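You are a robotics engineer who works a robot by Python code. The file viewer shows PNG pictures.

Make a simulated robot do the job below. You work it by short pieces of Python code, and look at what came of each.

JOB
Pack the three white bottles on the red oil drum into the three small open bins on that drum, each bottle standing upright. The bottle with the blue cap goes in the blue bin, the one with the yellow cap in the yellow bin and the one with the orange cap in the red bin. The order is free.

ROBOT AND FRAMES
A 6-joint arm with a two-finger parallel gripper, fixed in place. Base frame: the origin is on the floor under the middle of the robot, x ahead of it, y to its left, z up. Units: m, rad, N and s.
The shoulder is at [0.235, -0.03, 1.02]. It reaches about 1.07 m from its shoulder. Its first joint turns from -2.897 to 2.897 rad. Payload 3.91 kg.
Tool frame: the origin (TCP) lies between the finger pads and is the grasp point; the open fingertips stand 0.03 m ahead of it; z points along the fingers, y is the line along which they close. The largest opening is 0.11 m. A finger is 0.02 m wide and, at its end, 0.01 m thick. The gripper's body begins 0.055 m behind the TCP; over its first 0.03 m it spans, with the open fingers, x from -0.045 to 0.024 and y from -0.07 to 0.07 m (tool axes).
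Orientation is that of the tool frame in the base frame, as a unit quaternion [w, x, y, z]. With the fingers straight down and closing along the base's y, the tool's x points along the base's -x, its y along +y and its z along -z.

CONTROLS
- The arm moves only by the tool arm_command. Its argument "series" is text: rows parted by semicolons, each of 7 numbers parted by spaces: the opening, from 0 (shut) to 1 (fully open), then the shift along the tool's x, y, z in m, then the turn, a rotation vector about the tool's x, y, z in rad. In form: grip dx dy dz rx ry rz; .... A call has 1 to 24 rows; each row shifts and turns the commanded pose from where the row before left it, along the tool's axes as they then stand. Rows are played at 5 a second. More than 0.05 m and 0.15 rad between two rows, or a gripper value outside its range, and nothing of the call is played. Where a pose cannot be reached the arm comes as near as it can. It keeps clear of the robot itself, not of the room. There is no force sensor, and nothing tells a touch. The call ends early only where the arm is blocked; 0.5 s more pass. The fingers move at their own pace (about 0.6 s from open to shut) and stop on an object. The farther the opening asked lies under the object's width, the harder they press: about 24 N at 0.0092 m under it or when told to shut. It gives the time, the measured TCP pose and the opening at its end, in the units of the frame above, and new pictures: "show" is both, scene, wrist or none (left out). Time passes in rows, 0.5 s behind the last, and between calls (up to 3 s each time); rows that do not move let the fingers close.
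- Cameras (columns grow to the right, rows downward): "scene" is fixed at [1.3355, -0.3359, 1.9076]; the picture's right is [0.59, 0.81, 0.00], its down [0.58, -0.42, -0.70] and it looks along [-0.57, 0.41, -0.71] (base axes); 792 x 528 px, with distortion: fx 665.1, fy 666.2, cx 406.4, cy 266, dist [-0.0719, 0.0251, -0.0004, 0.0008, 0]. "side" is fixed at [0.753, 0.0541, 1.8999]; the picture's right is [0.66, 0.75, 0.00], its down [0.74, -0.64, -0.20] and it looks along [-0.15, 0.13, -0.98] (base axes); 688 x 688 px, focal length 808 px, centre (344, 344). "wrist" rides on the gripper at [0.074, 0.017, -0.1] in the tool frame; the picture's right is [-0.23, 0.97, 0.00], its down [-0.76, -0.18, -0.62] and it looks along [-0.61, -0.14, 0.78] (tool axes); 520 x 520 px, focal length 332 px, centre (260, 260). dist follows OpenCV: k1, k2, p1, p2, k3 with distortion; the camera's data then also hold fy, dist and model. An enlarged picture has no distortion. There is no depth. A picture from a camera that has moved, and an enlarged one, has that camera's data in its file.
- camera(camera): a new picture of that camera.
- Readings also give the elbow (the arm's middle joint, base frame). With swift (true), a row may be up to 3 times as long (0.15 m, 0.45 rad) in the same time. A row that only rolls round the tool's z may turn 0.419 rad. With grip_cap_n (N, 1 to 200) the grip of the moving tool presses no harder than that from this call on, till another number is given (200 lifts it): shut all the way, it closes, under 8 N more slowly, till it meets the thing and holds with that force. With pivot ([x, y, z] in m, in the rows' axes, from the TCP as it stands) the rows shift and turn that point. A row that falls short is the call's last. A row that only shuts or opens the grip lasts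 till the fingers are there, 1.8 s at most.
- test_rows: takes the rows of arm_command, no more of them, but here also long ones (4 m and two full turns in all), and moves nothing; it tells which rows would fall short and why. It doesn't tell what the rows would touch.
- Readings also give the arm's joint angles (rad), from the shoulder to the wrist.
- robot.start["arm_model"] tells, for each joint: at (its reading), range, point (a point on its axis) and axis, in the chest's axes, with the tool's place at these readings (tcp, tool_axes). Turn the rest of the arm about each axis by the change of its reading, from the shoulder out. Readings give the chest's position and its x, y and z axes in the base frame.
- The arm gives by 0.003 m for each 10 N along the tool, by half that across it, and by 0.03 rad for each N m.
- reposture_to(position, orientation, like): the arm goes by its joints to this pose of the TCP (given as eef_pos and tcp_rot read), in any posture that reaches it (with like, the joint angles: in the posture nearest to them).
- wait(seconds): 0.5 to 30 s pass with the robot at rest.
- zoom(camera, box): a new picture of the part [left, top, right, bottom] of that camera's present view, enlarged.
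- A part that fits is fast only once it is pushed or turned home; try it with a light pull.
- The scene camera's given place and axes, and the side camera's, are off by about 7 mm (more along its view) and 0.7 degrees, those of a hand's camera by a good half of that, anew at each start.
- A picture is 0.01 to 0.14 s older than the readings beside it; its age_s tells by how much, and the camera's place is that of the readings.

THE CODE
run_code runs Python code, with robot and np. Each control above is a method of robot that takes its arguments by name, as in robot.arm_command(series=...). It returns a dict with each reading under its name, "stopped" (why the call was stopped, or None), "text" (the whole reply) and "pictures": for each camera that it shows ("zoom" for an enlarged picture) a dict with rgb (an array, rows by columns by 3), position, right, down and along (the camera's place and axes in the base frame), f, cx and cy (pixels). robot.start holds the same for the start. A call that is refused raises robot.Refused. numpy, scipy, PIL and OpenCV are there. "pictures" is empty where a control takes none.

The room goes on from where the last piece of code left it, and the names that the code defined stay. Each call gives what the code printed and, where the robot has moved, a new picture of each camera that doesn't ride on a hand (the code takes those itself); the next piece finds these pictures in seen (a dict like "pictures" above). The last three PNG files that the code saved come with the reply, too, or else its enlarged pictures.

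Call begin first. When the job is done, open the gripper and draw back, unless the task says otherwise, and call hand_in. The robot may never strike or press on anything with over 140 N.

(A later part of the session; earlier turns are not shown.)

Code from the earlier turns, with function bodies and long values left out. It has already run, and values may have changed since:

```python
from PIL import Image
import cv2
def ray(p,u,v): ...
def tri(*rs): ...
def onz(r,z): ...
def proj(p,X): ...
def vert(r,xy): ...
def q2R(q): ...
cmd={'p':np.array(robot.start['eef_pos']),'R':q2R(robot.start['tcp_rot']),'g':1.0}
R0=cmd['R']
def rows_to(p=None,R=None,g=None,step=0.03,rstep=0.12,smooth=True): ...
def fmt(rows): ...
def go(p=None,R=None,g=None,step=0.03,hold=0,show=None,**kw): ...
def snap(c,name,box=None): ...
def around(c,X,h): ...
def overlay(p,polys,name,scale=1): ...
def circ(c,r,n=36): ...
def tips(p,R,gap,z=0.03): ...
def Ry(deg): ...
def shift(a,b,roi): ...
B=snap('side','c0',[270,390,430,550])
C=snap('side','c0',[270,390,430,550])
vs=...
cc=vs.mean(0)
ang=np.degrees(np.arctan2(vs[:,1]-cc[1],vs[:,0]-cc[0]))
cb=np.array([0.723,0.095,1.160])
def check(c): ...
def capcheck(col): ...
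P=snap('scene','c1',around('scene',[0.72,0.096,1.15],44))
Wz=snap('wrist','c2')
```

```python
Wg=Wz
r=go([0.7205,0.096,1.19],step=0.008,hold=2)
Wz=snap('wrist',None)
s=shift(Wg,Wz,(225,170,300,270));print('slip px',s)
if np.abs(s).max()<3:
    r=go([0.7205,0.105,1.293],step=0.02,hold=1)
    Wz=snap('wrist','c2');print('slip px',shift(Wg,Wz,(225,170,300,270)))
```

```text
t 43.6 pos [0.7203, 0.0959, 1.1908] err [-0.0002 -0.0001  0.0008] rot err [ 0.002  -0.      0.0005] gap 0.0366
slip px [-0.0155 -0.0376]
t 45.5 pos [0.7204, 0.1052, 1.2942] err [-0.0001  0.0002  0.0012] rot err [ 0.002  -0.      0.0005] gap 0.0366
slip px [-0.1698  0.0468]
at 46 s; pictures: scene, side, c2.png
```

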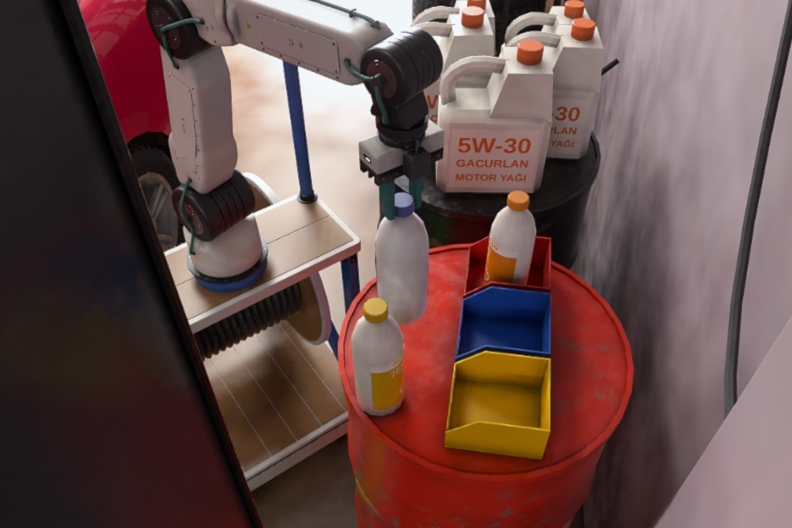

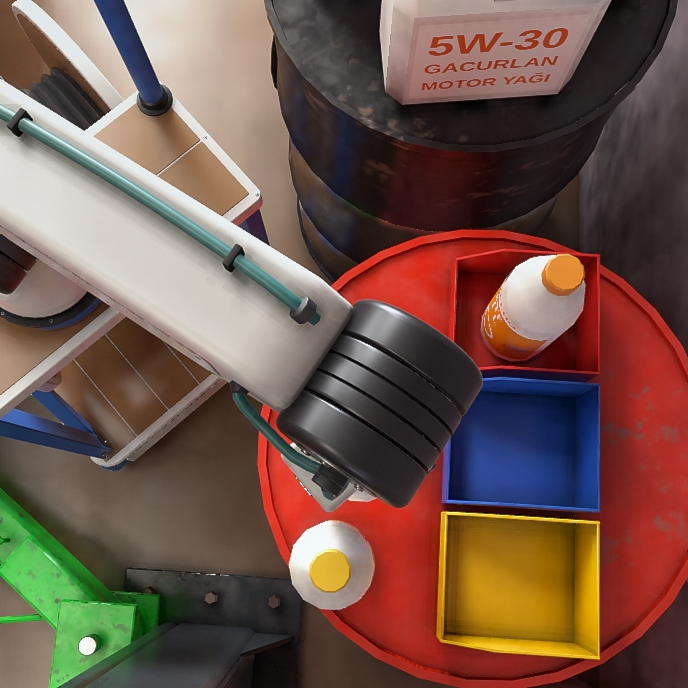

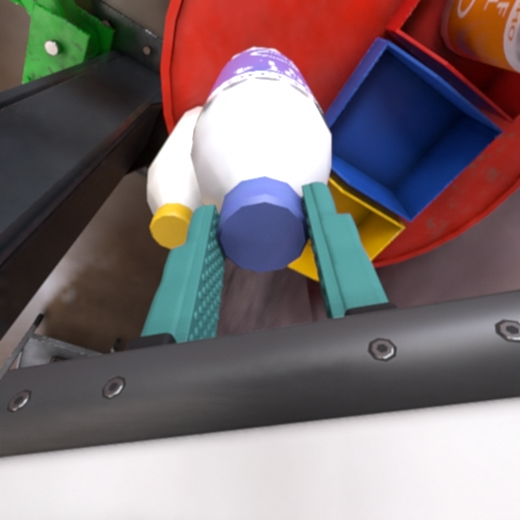

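```python
r=go([0.823,0.2555,1.293],step=0.02,hold=2)
Wz=snap('wrist','c2');print('slip px',shift(Wg,Wz,(225,170,300,270)))
P=snap('scene','c1',around('scene',[0.823,0.255,1.06],100))
```

```text
t 49.0 pos [0.8237, 0.2557, 1.2959] err [0.0007 0.0002 0.0029] rot err [ 0.002  -0.      0.0005] gap 0.0366
slip px [-0.1013 -0.0118]
at 49 s; pictures: scene, side, c2.png, c1.png
```

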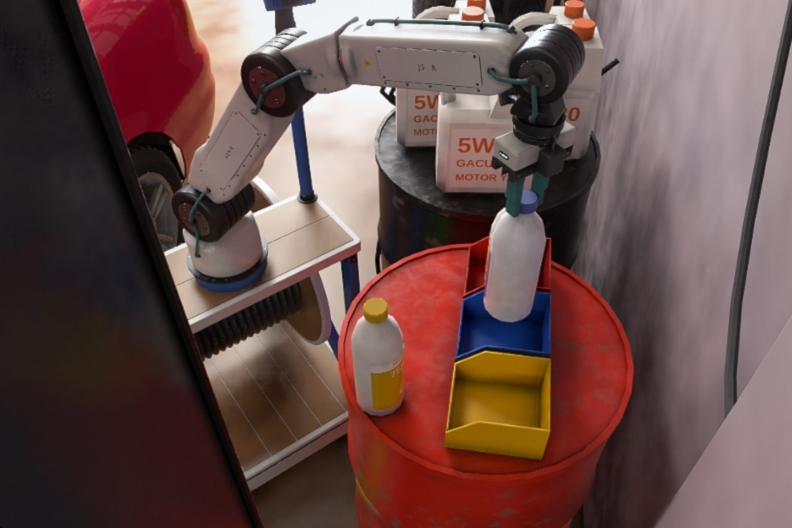

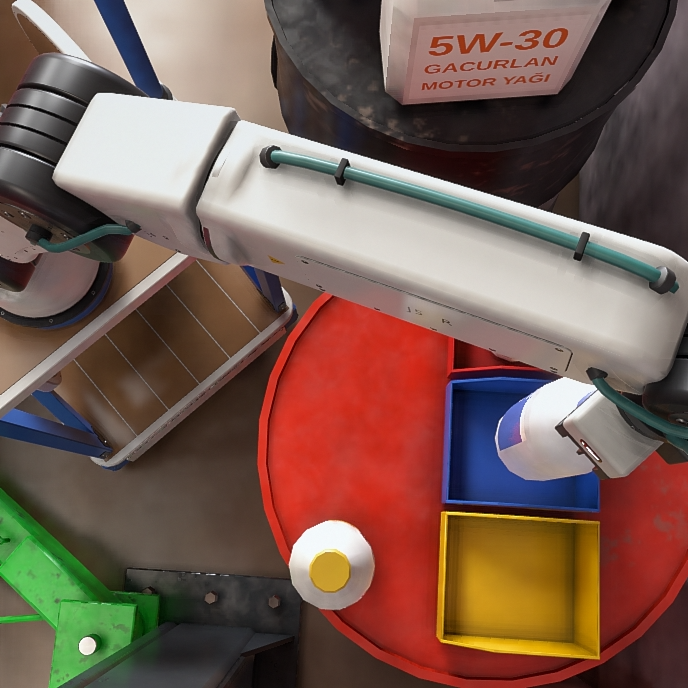

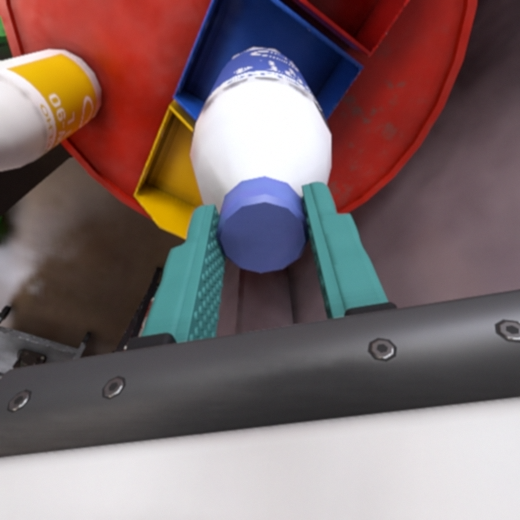

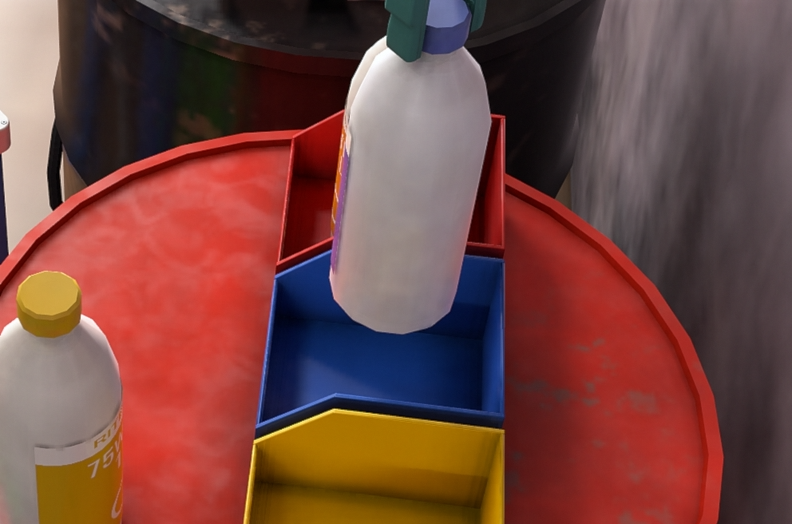

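```python
r=go([0.823,0.2555,1.184],step=0.018,hold=1)
box=around('scene',[0.823,0.255,1.06],80)
P0=snap('scene',None,box)
for z in (1.179,1.176,1.173):
    r=go([0.823,0.2555,z],step=0.004,hold=1)
    P=snap('scene','c1',box)
    try: print(z,'bottle',shift(P0,P,(320,80,500,260)))
    except Exception as e: print(e)
Pd=snap('side','c0',[430,350,630,550])
Wz=snap('wrist','c2');print('slip px',shift(Wg,Wz,(225,170,300,270)))
```

```text
t 51.4 pos [0.8231, 0.2554, 1.1857] err [ 0.0001 -0.0001  0.0017] rot err [ 0.002  -0.      0.0005] gap 0.0366
t 52.5 pos [0.8231, 0.2566, 1.1799] err [0.0001 0.0011 0.0009] rot err [ 0.002  -0.      0.0005] gap 0.0366
1.179 bottle [-0.2703  6.1201]
t 53.4 pos [0.8234, 0.2553, 1.1784] err [ 0.0004 -0.0002  0.0024] rot err [ 0.002  -0.      0.0005] gap 0.0366
1.176 bottle [-1.6508 11.3628]
t 54.0 pos [0.8226, 0.2553, 1.1752] err [-0.0004 -0.0002  0.0022] rot err [ 0.002  -0.002   0.0005] gap 0.0366
1.173 bottle [-2.6378 14.0323]
slip px [-0.0927 -0.1214]
at 54 s; pictures: scene, side, c1.png, c0.png, c2.png
```

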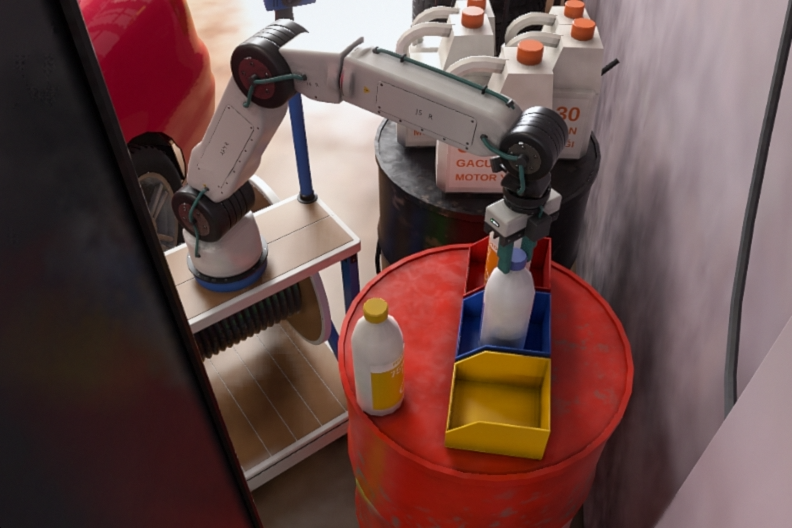

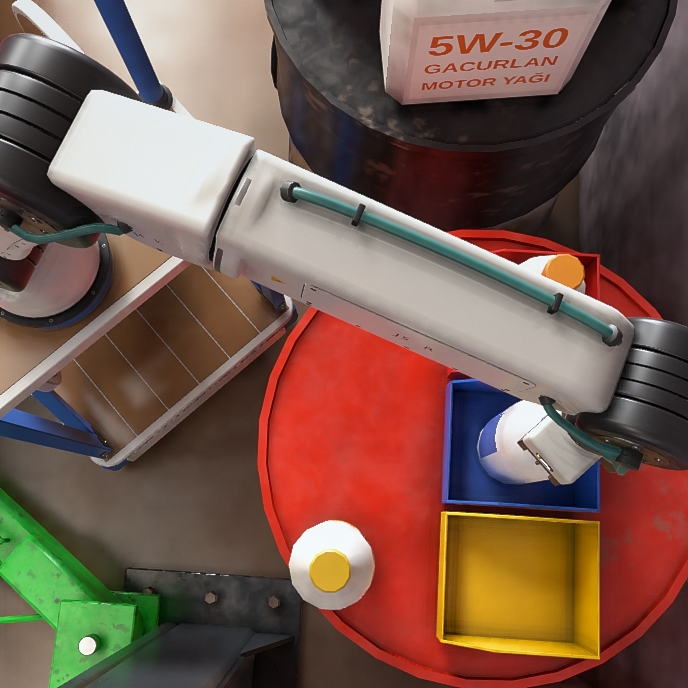

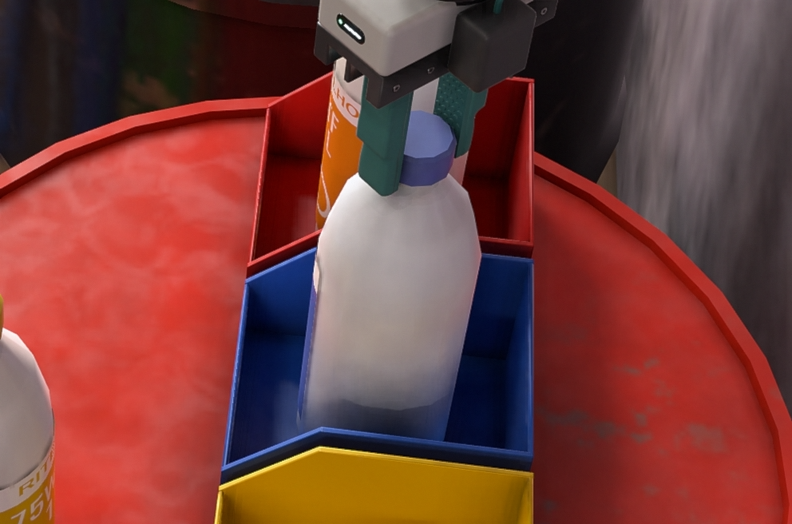

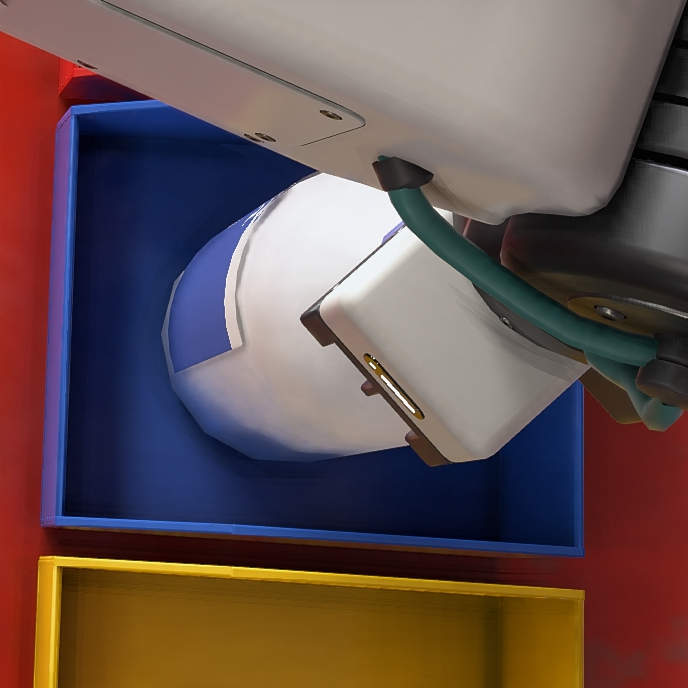

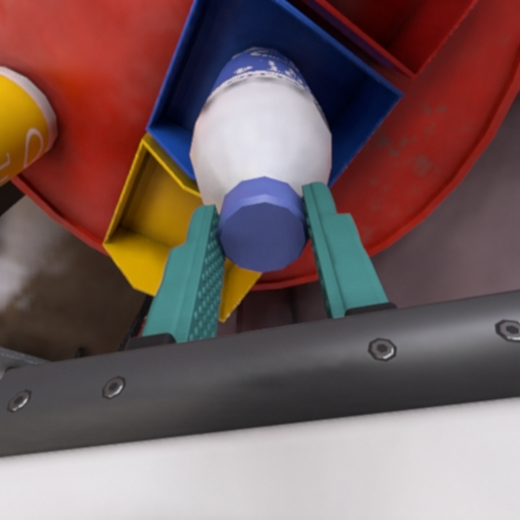

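```python
r=go([0.823,0.2555,1.172],step=0.004,hold=1)
r=go(g=0.36,hold=4)
r=go(g=0.7,hold=4)
P=snap('scene','c2',box)
r=go([0.823,0.2555,1.26],step=0.025)
C=snap('side',None,[250,490,410,650])
Image.fromarray(C['rgb']).save('c0.png')
```

```text
t 54.5 pos [0.8226, 0.2553, 1.1752] err [-0.0004 -0.0002  0.0032] rot err [ 0.002  -0.002   0.0005] gap 0.0366
t 55.7 pos [0.8235, 0.2564, 1.1747] err [0.0005 0.0009 0.0027] rot err [ 0.002  -0.002   0.0005] gap 0.0394
t 57.5 pos [0.8232, 0.2556, 1.1734] err [0.0002 0.0001 0.0014] rot err [ 0.002  -0.002   0.0005] gap 0.0767
t 59.0 pos [0.823, 0.2557, 1.2613] err [0.     0.0002 0.0013] rot err [ 0.002  -0.002   0.0005] gap 0.0767
at 59 s; pictures: scene, side, c2.png, c0.png
```

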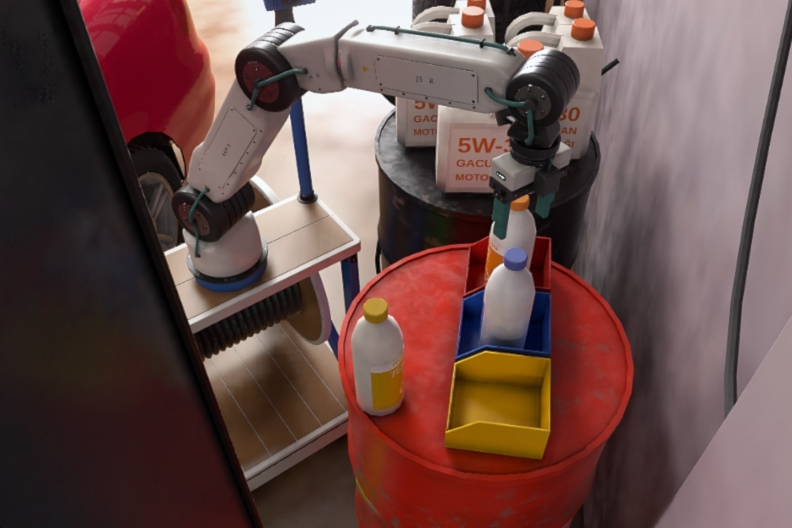

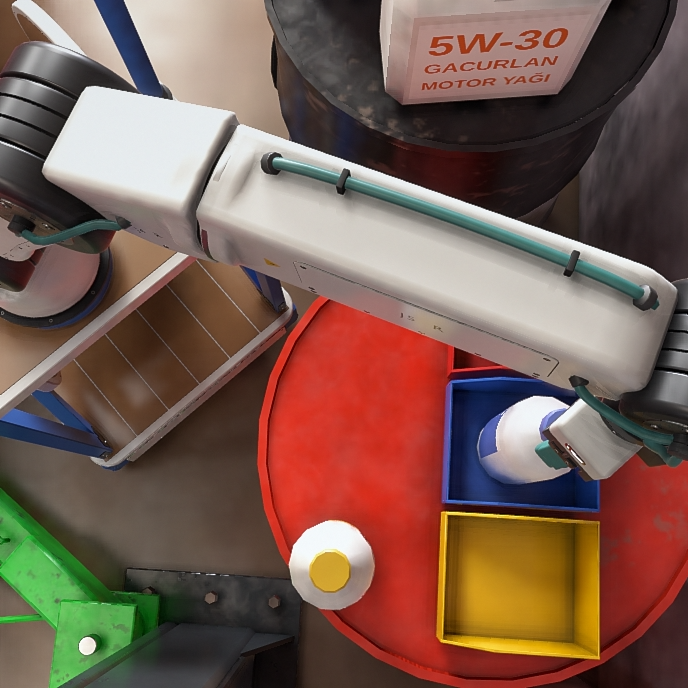

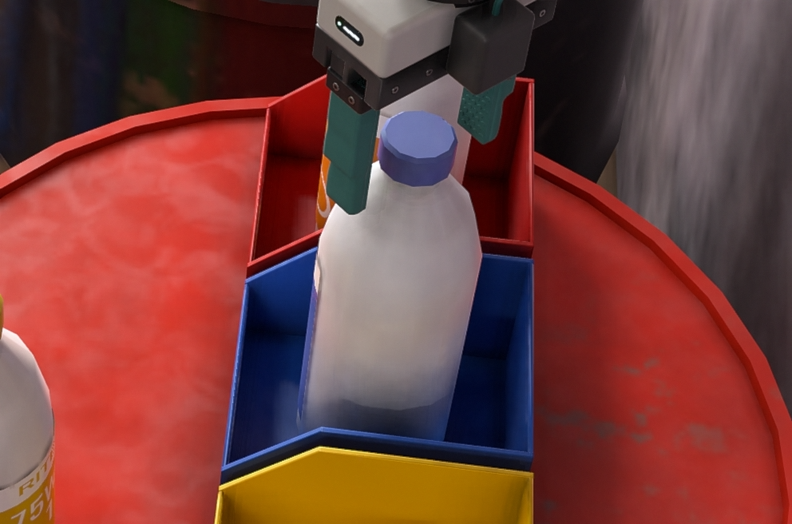

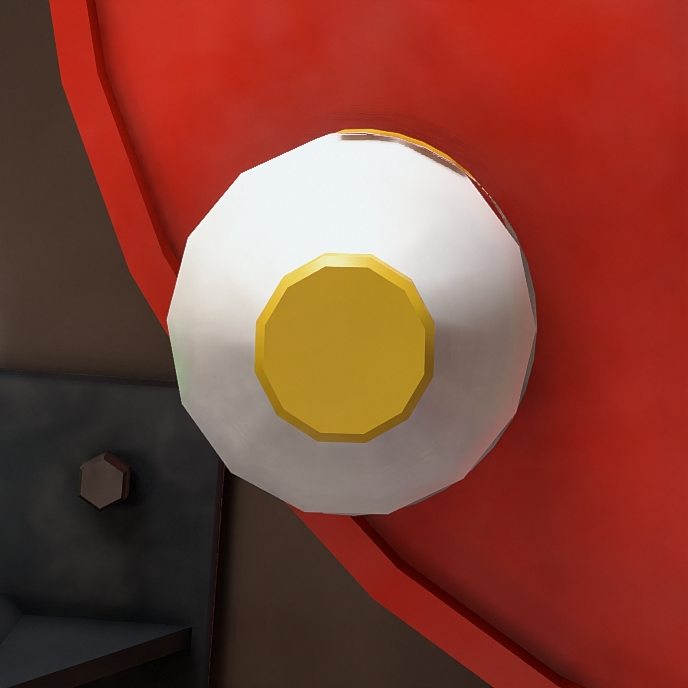

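```python
vs=np.array([onz(ray(C,u,v),1.157) for u,v in [(324,253),(371,254),(411,279),(434,324),(434,374),(408,418),(367,443),(320,442),(279,416),(255,372),(256,321),(282,277)]])
cc=vs.mean(0);ang=np.degrees(np.arctan2(vs[:,1]-cc[1],vs[:,0]-cc[0]));print(cc,ang%30)
m=np.degrees(np.angle(np.exp(1j*np.radians(ang*12)).mean()))/12
yaw=((m+15)+15)%30-15;print(m,yaw)
cy2=cc+np.array([-0.0053,0.0025,0]);cy2[2]=1.160;print(cy2)
r=go([cy2[0],cy2[1],1.26],Ry(yaw),step=0.04)
r=go([cy2[0],cy2[1],1.205],step=0.025,hold=1)
r=robot.wait(seconds=2)
P,Wz=check(cy2)
```

```text
[0.7836 0.0111 1.157 ] [2.0343 2.9834 4.0032 3.1375 2.783  1.683  2.3853 3.6352 3.9461 3.5594
 2.8358 1.7769]
2.8974030916381683 -12.102596908361832
[0.7783 0.0136 1.16  ]
t 61.5 pos [0.7779, 0.0133, 1.2645] err [-0.0004 -0.0003  0.0045] rot err [ 0.      0.     -0.0049] gap 0.0767
t 62.7 pos [0.7768, 0.0127, 1.2081] err [-0.0015 -0.0009  0.0031] rot err [ 0.0002  0.002  -0.0049] gap 0.0767
at 65 s; pictures: scene, side, c0.png, c1.png
```

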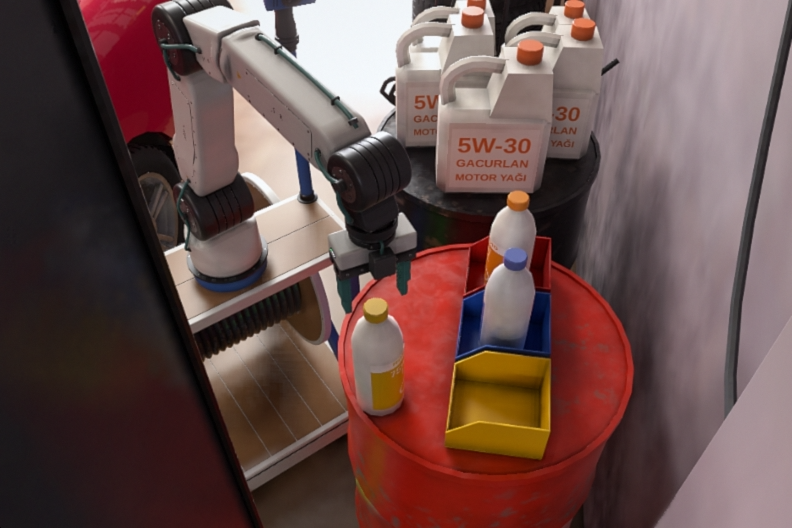

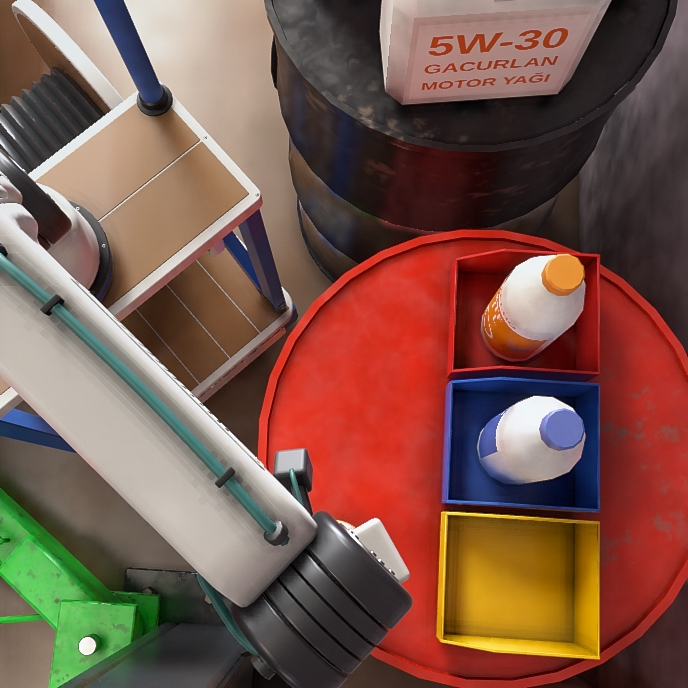

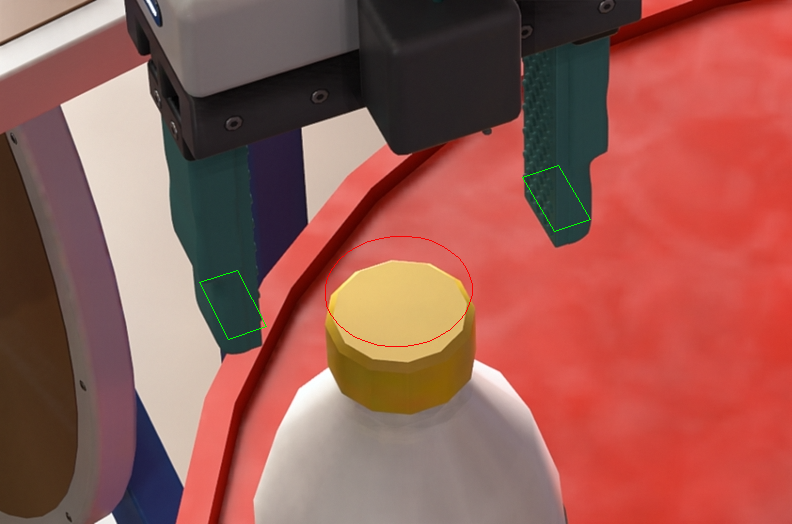

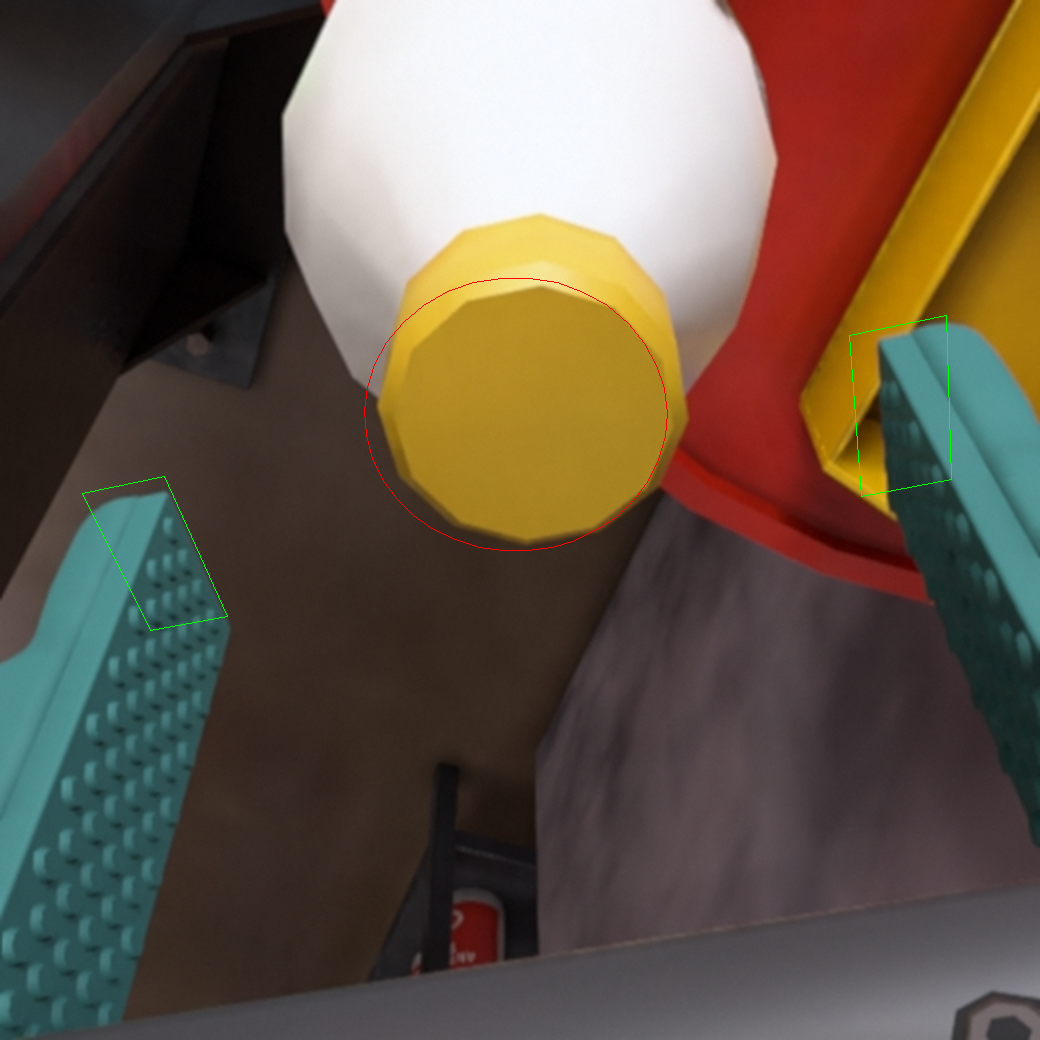

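```python
r=go([0.778,0.0145,1.169],step=0.012,hold=1)
Wz=snap('wrist','c0',[130,90,390,350])
if capcheck('yellow'):
    r=go(g=0.0,hold=6)
P=snap('scene','c1',around('scene',[0.778,0.0145,1.15],44))
Wz=snap('wrist','c2')
```

```text
t 66.0 pos [0.7784, 0.0141, 1.1705] err [ 0.0004 -0.0004  0.0015] rot err [ 0.0022  0.0018 -0.0049] gap 0.0767
[[21, 204, 179], [22, 203, 182], [22, 204, 175], [21, 204, 175], [22, 207, 187]]
t 68.4 pos [0.778, 0.0139, 1.1709] err [ 0.     -0.0006  0.0019] rot err [-0.0022 -0.0018 -0.0029] gap 0.0367
at 68 s; pictures: scene, side, c0.png, c1.png, c2.png
```

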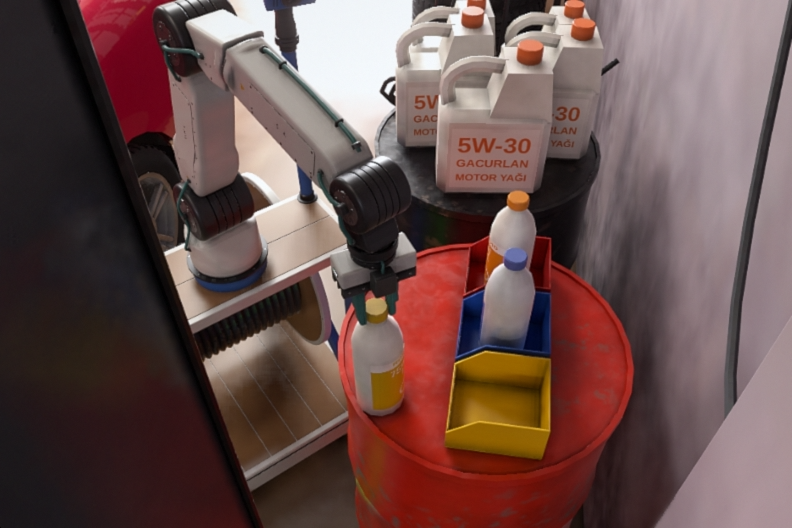

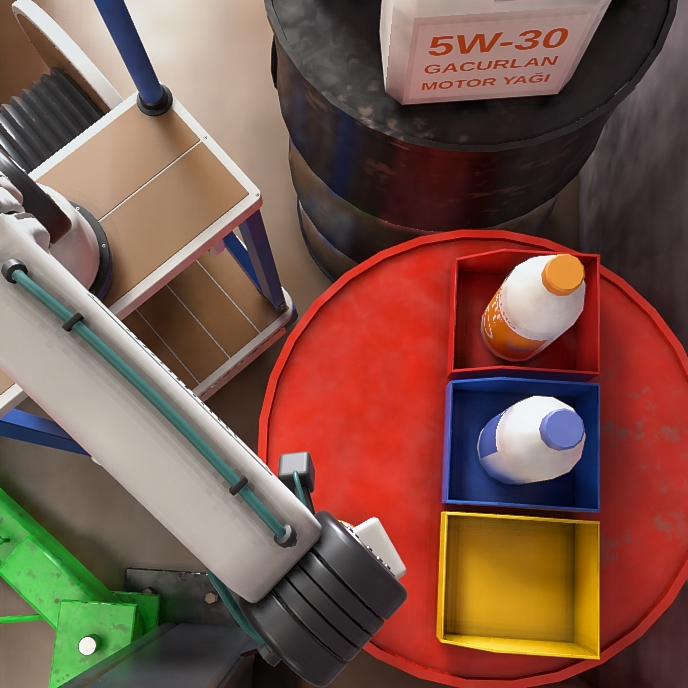

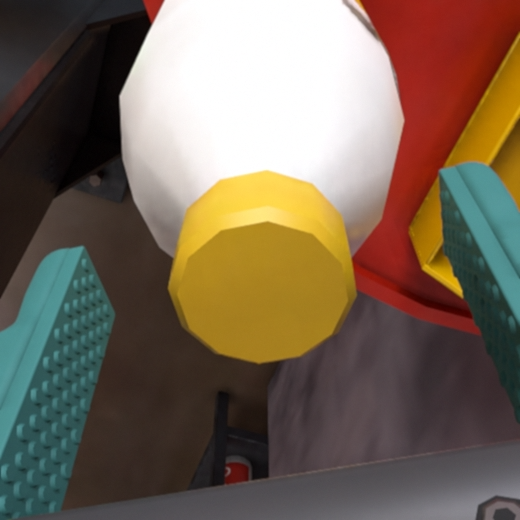

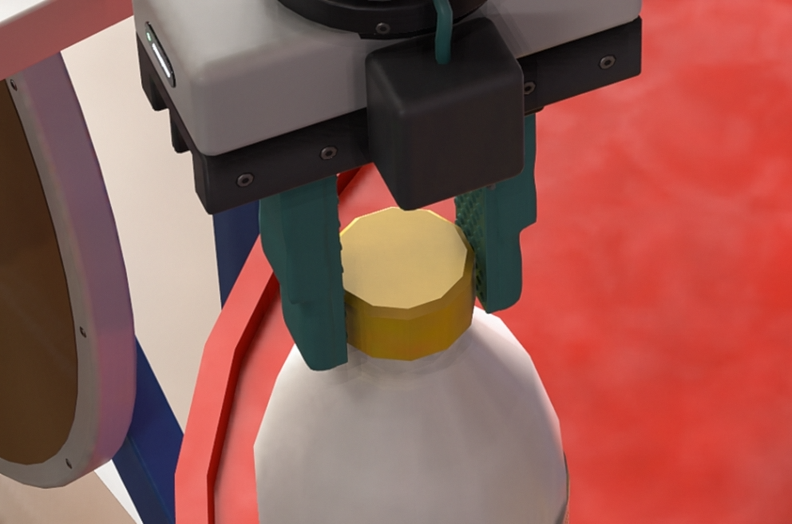

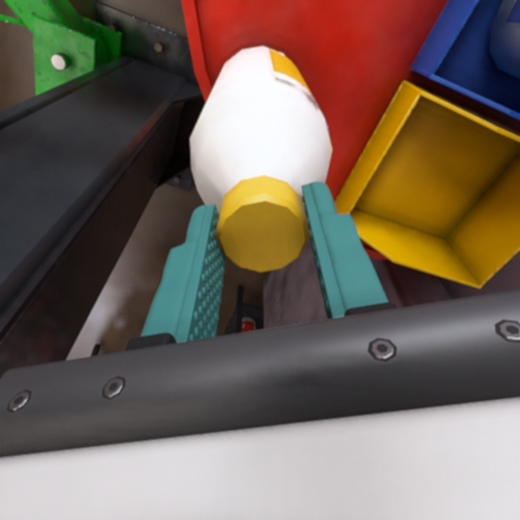

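```python
Wg=Wz
r=go([0.778,0.0145,1.19],step=0.008,hold=2)
Wz=snap('wrist',None)
s=shift(Wg,Wz,(225,170,300,270));print('slip px',s)
if np.abs(s).max()<3:
    r=go([0.780,0.018,1.293],step=0.02,hold=1)
    rows=rows_to([0.928,0.150,1.293],step=0.02)[0]
    print(robot.test_rows(series=fmt(rows))['text'])
    r=go([0.928,0.150,1.293],step=0.02,hold=2)
    Wz=snap('wrist','c2');print('slip px',shift(Wg,Wz,(225,170,300,270)))
```

```text
t 69.7 pos [0.7787, 0.0141, 1.191] err [ 0.0007 -0.0004  0.001 ] rot err [-0.0022 -0.0018 -0.0029] gap 0.0367
slip px [-0.0475 -0.032 ]
t 71.7 pos [0.7808, 0.0177, 1.2961] err [ 0.0008 -0.0003  0.0031] rot err [-0.0022 -0.0018 -0.0029] gap 0.0367
every row is in reach
t 75.9 pos [0.9288, 0.1507, 1.2958] err [0.0008 0.0007 0.0028] rot err [-0.0022 -0.0018 -0.0029] gap 0.0367
slip px [-0.0779 -0.0032]
at 76 s; pictures: scene, side, c2.png
```

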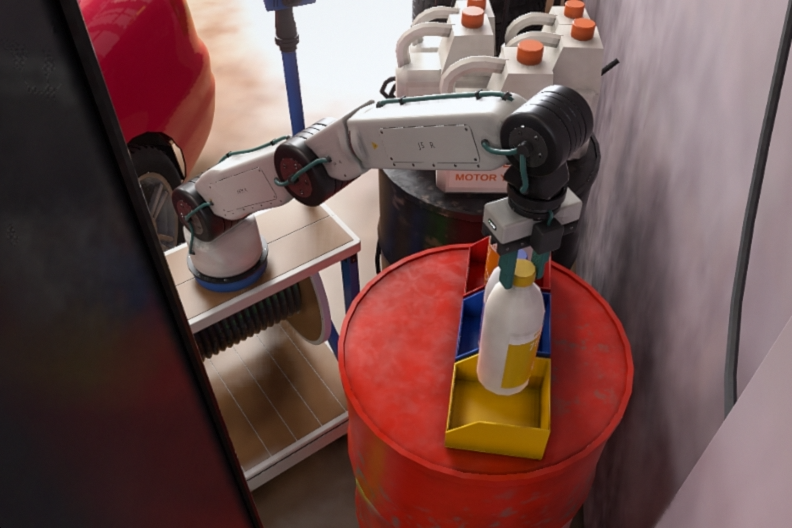

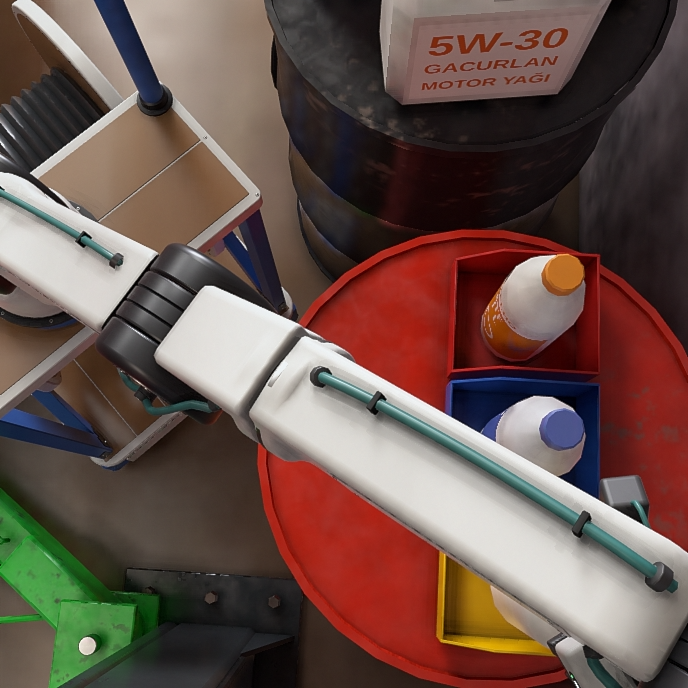

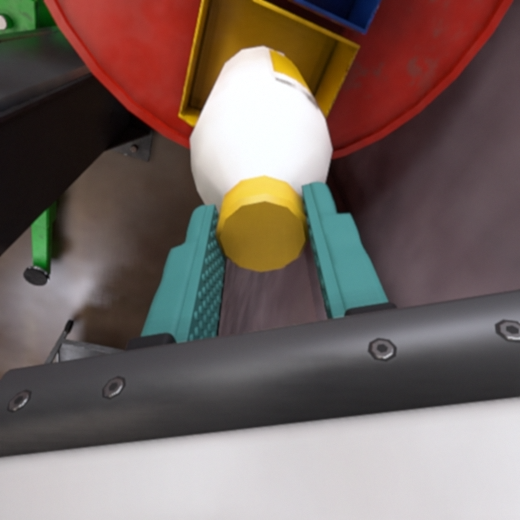

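```python
r=go([0.928,0.150,1.184],step=0.018,hold=1)
box=around('scene',[0.928,0.150,1.06],85)
P0=snap('scene',None,box)
for z in (1.178,1.175,1.172):
    r=go([0.928,0.150,z],step=0.004,hold=1)
    P=snap('scene','c1',box)
    try: print(z,'bottle',shift(P0,P,(320,80,500,300)))
    except Exception as e: print(e)
Wz=snap('wrist','c2');print('slip px',shift(Wg,Wz,(225,170,300,270)))
```

```text
t 78.8 pos [0.9272, 0.1507, 1.1862] err [-0.0008  0.0007  0.0022] rot err [-0.0022 -0.0018 -0.0029] gap 0.0367
t 79.8 pos [0.9289, 0.15, 1.1798] err [0.0009 0.     0.0018] rot err [-0.0022 -0.0018 -0.0029] gap 0.0367
1.178 bottle [-0.1883 11.138 ]
t 80.6 pos [0.9282, 0.1483, 1.1775] err [ 0.0002 -0.0017  0.0025] rot err [-0.0022 -0.0018 -0.0029] gap 0.0367
1.175 bottle [-1.4299 15.2198]
t 81.5 pos [0.9287, 0.1484, 1.1757] err [ 0.0007 -0.0016  0.0037] rot err [-0.0002 -0.002  -0.0029] gap 0.0367
1.172 bottle [-3.603  18.4436]
slip px [-0.3674 -0.0123]
at 82 s; pictures: scene, side, c1.png, c2.png
```

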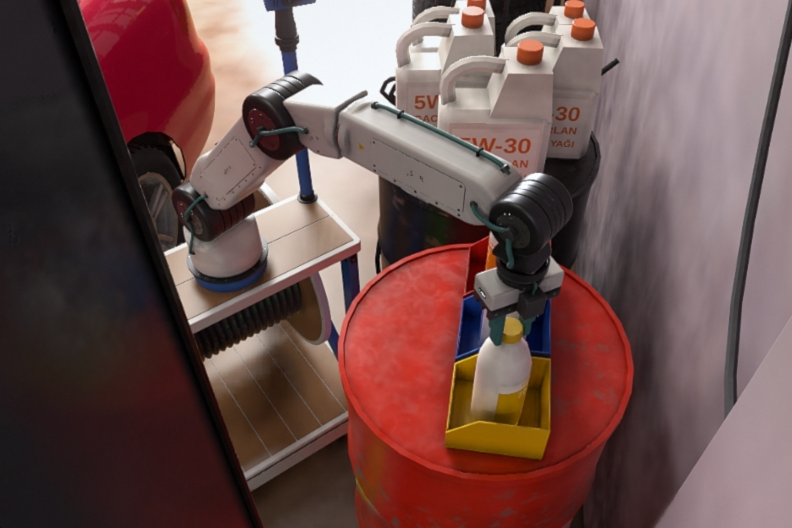

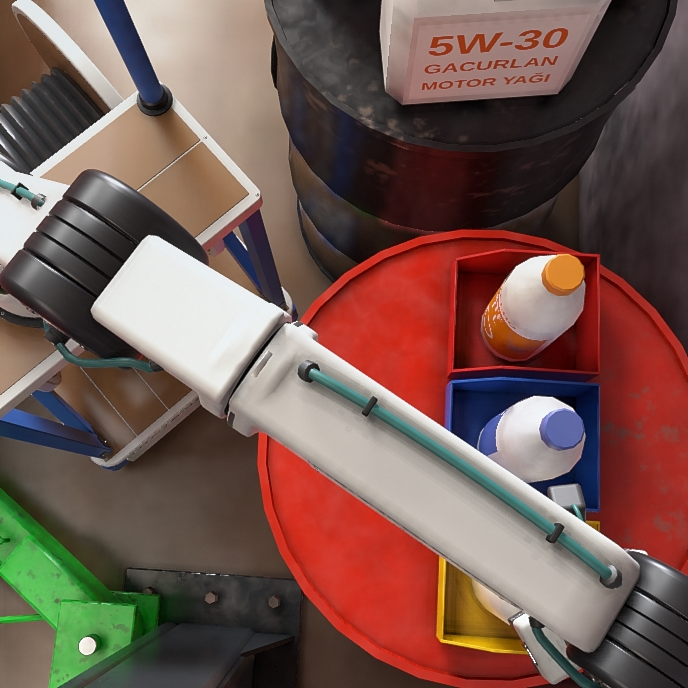

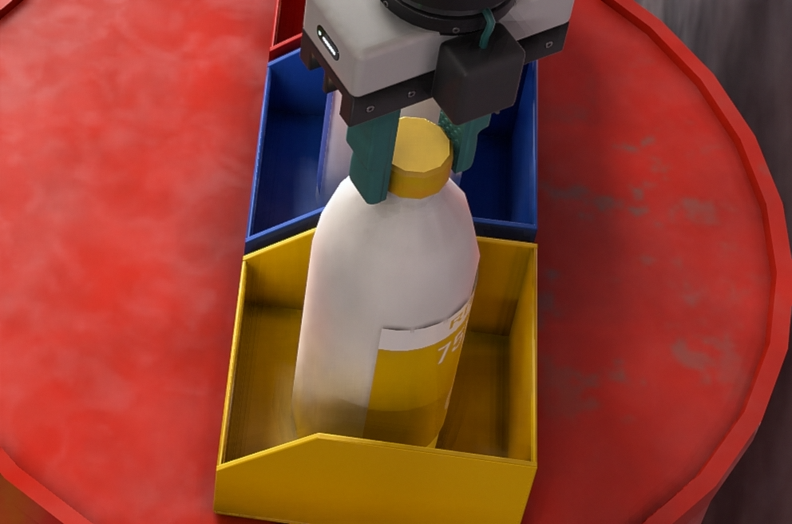

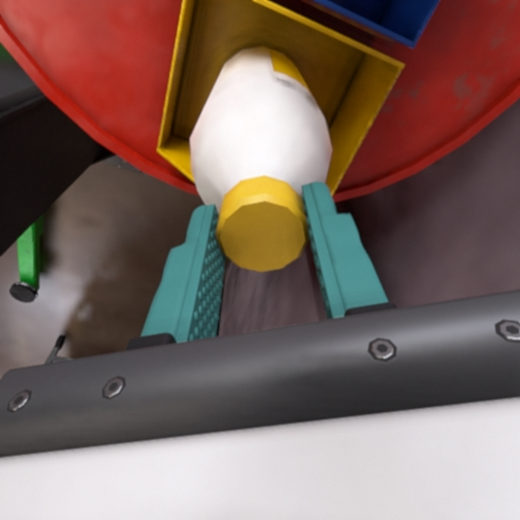

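```python
r=go(g=0.36,hold=4)
r=go(g=0.7,hold=4)
r=go([0.928,0.150,1.28],step=0.025)
r=go([0.60,0.16,1.33],R0,g=1.0,step=0.04)
A=snap('side',None,[410,220,688,688])
r=robot.wait(seconds=4)
B=snap('side','c0',[410,220,688,688])
print('diff',np.abs(A['rgb'].astype(int)-B['rgb']).mean())
P=snap('scene','c1',[400,170,620,480])
Wz=snap('wrist','c2')
```

```text
t 82.7 pos [0.9288, 0.1484, 1.1756] err [ 0.0008 -0.0016  0.0036] rot err [-0.0002 -0.002  -0.0029] gap 0.0395
t 84.3 pos [0.9271, 0.1486, 1.1743] err [-0.0009 -0.0014  0.0023] rot err [-0.0002 -0.002  -0.0029] gap 0.0768
t 86.8 pos [0.9285, 0.1498, 1.28] err [ 0.0005 -0.0002  0.    ] rot err [-0.0002 -0.002  -0.0029] gap 0.0768
t 89.7 pos [0.5997, 0.1597, 1.3306] err [-0.0003 -0.0003  0.0006] rot err [-0.002 -0.002  0.   ] gap 0.1095
diff 1.5459588234631332
at 94 s; pictures: scene, side, c0.png, c1.png, c2.png
```

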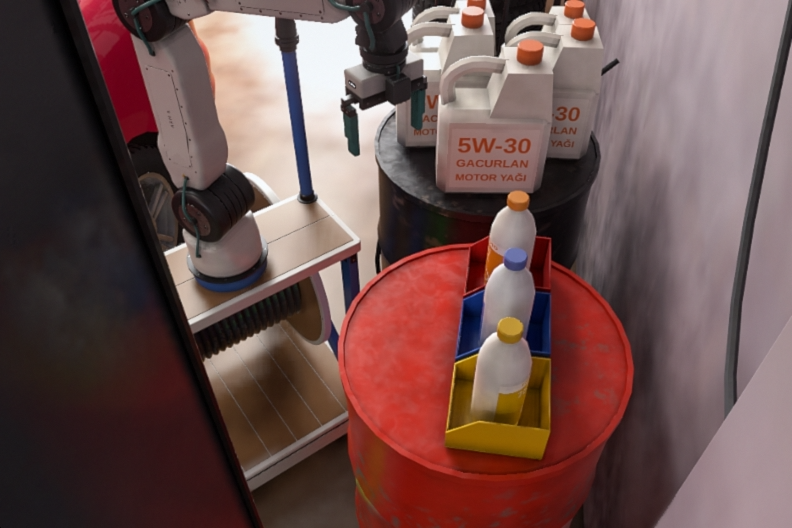

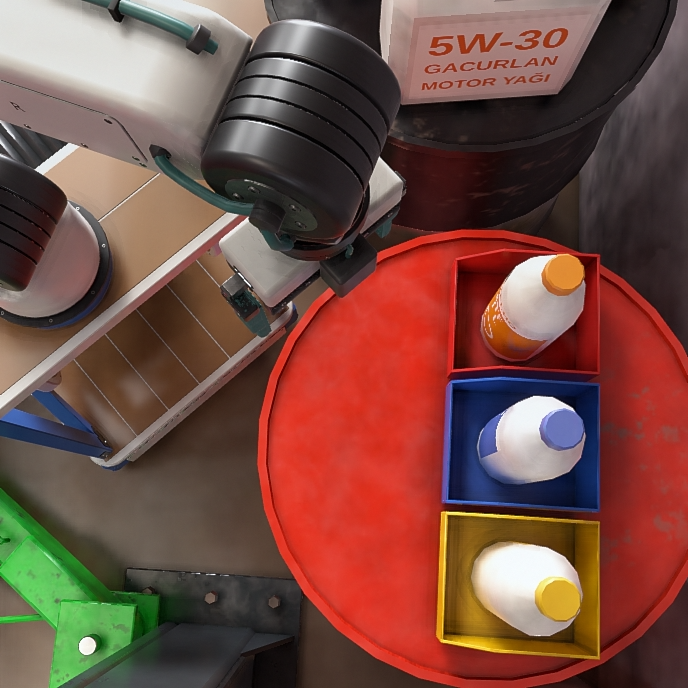

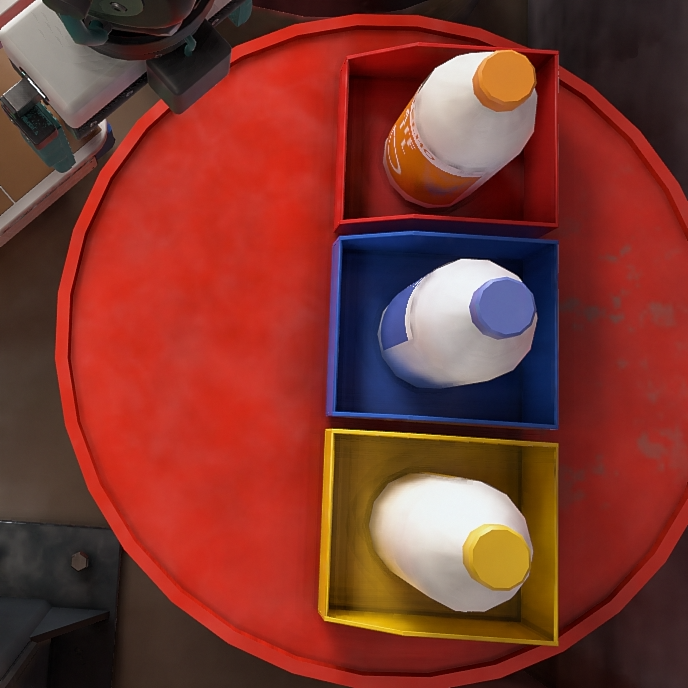

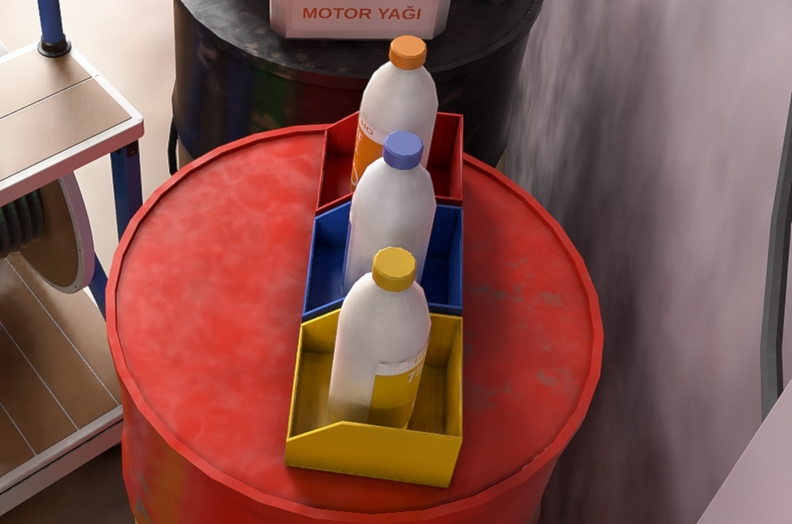

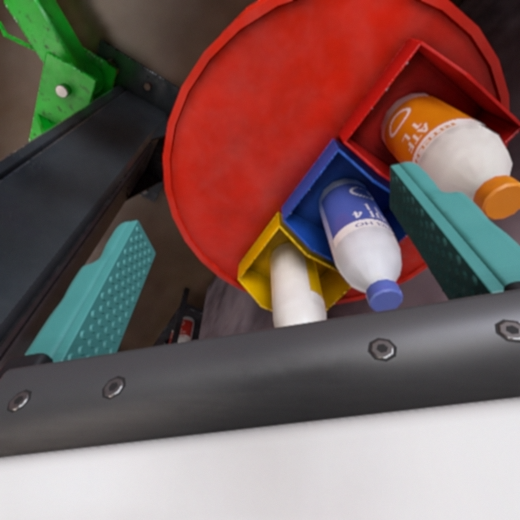

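Request:
hand_in()

```text
Handed in.
```

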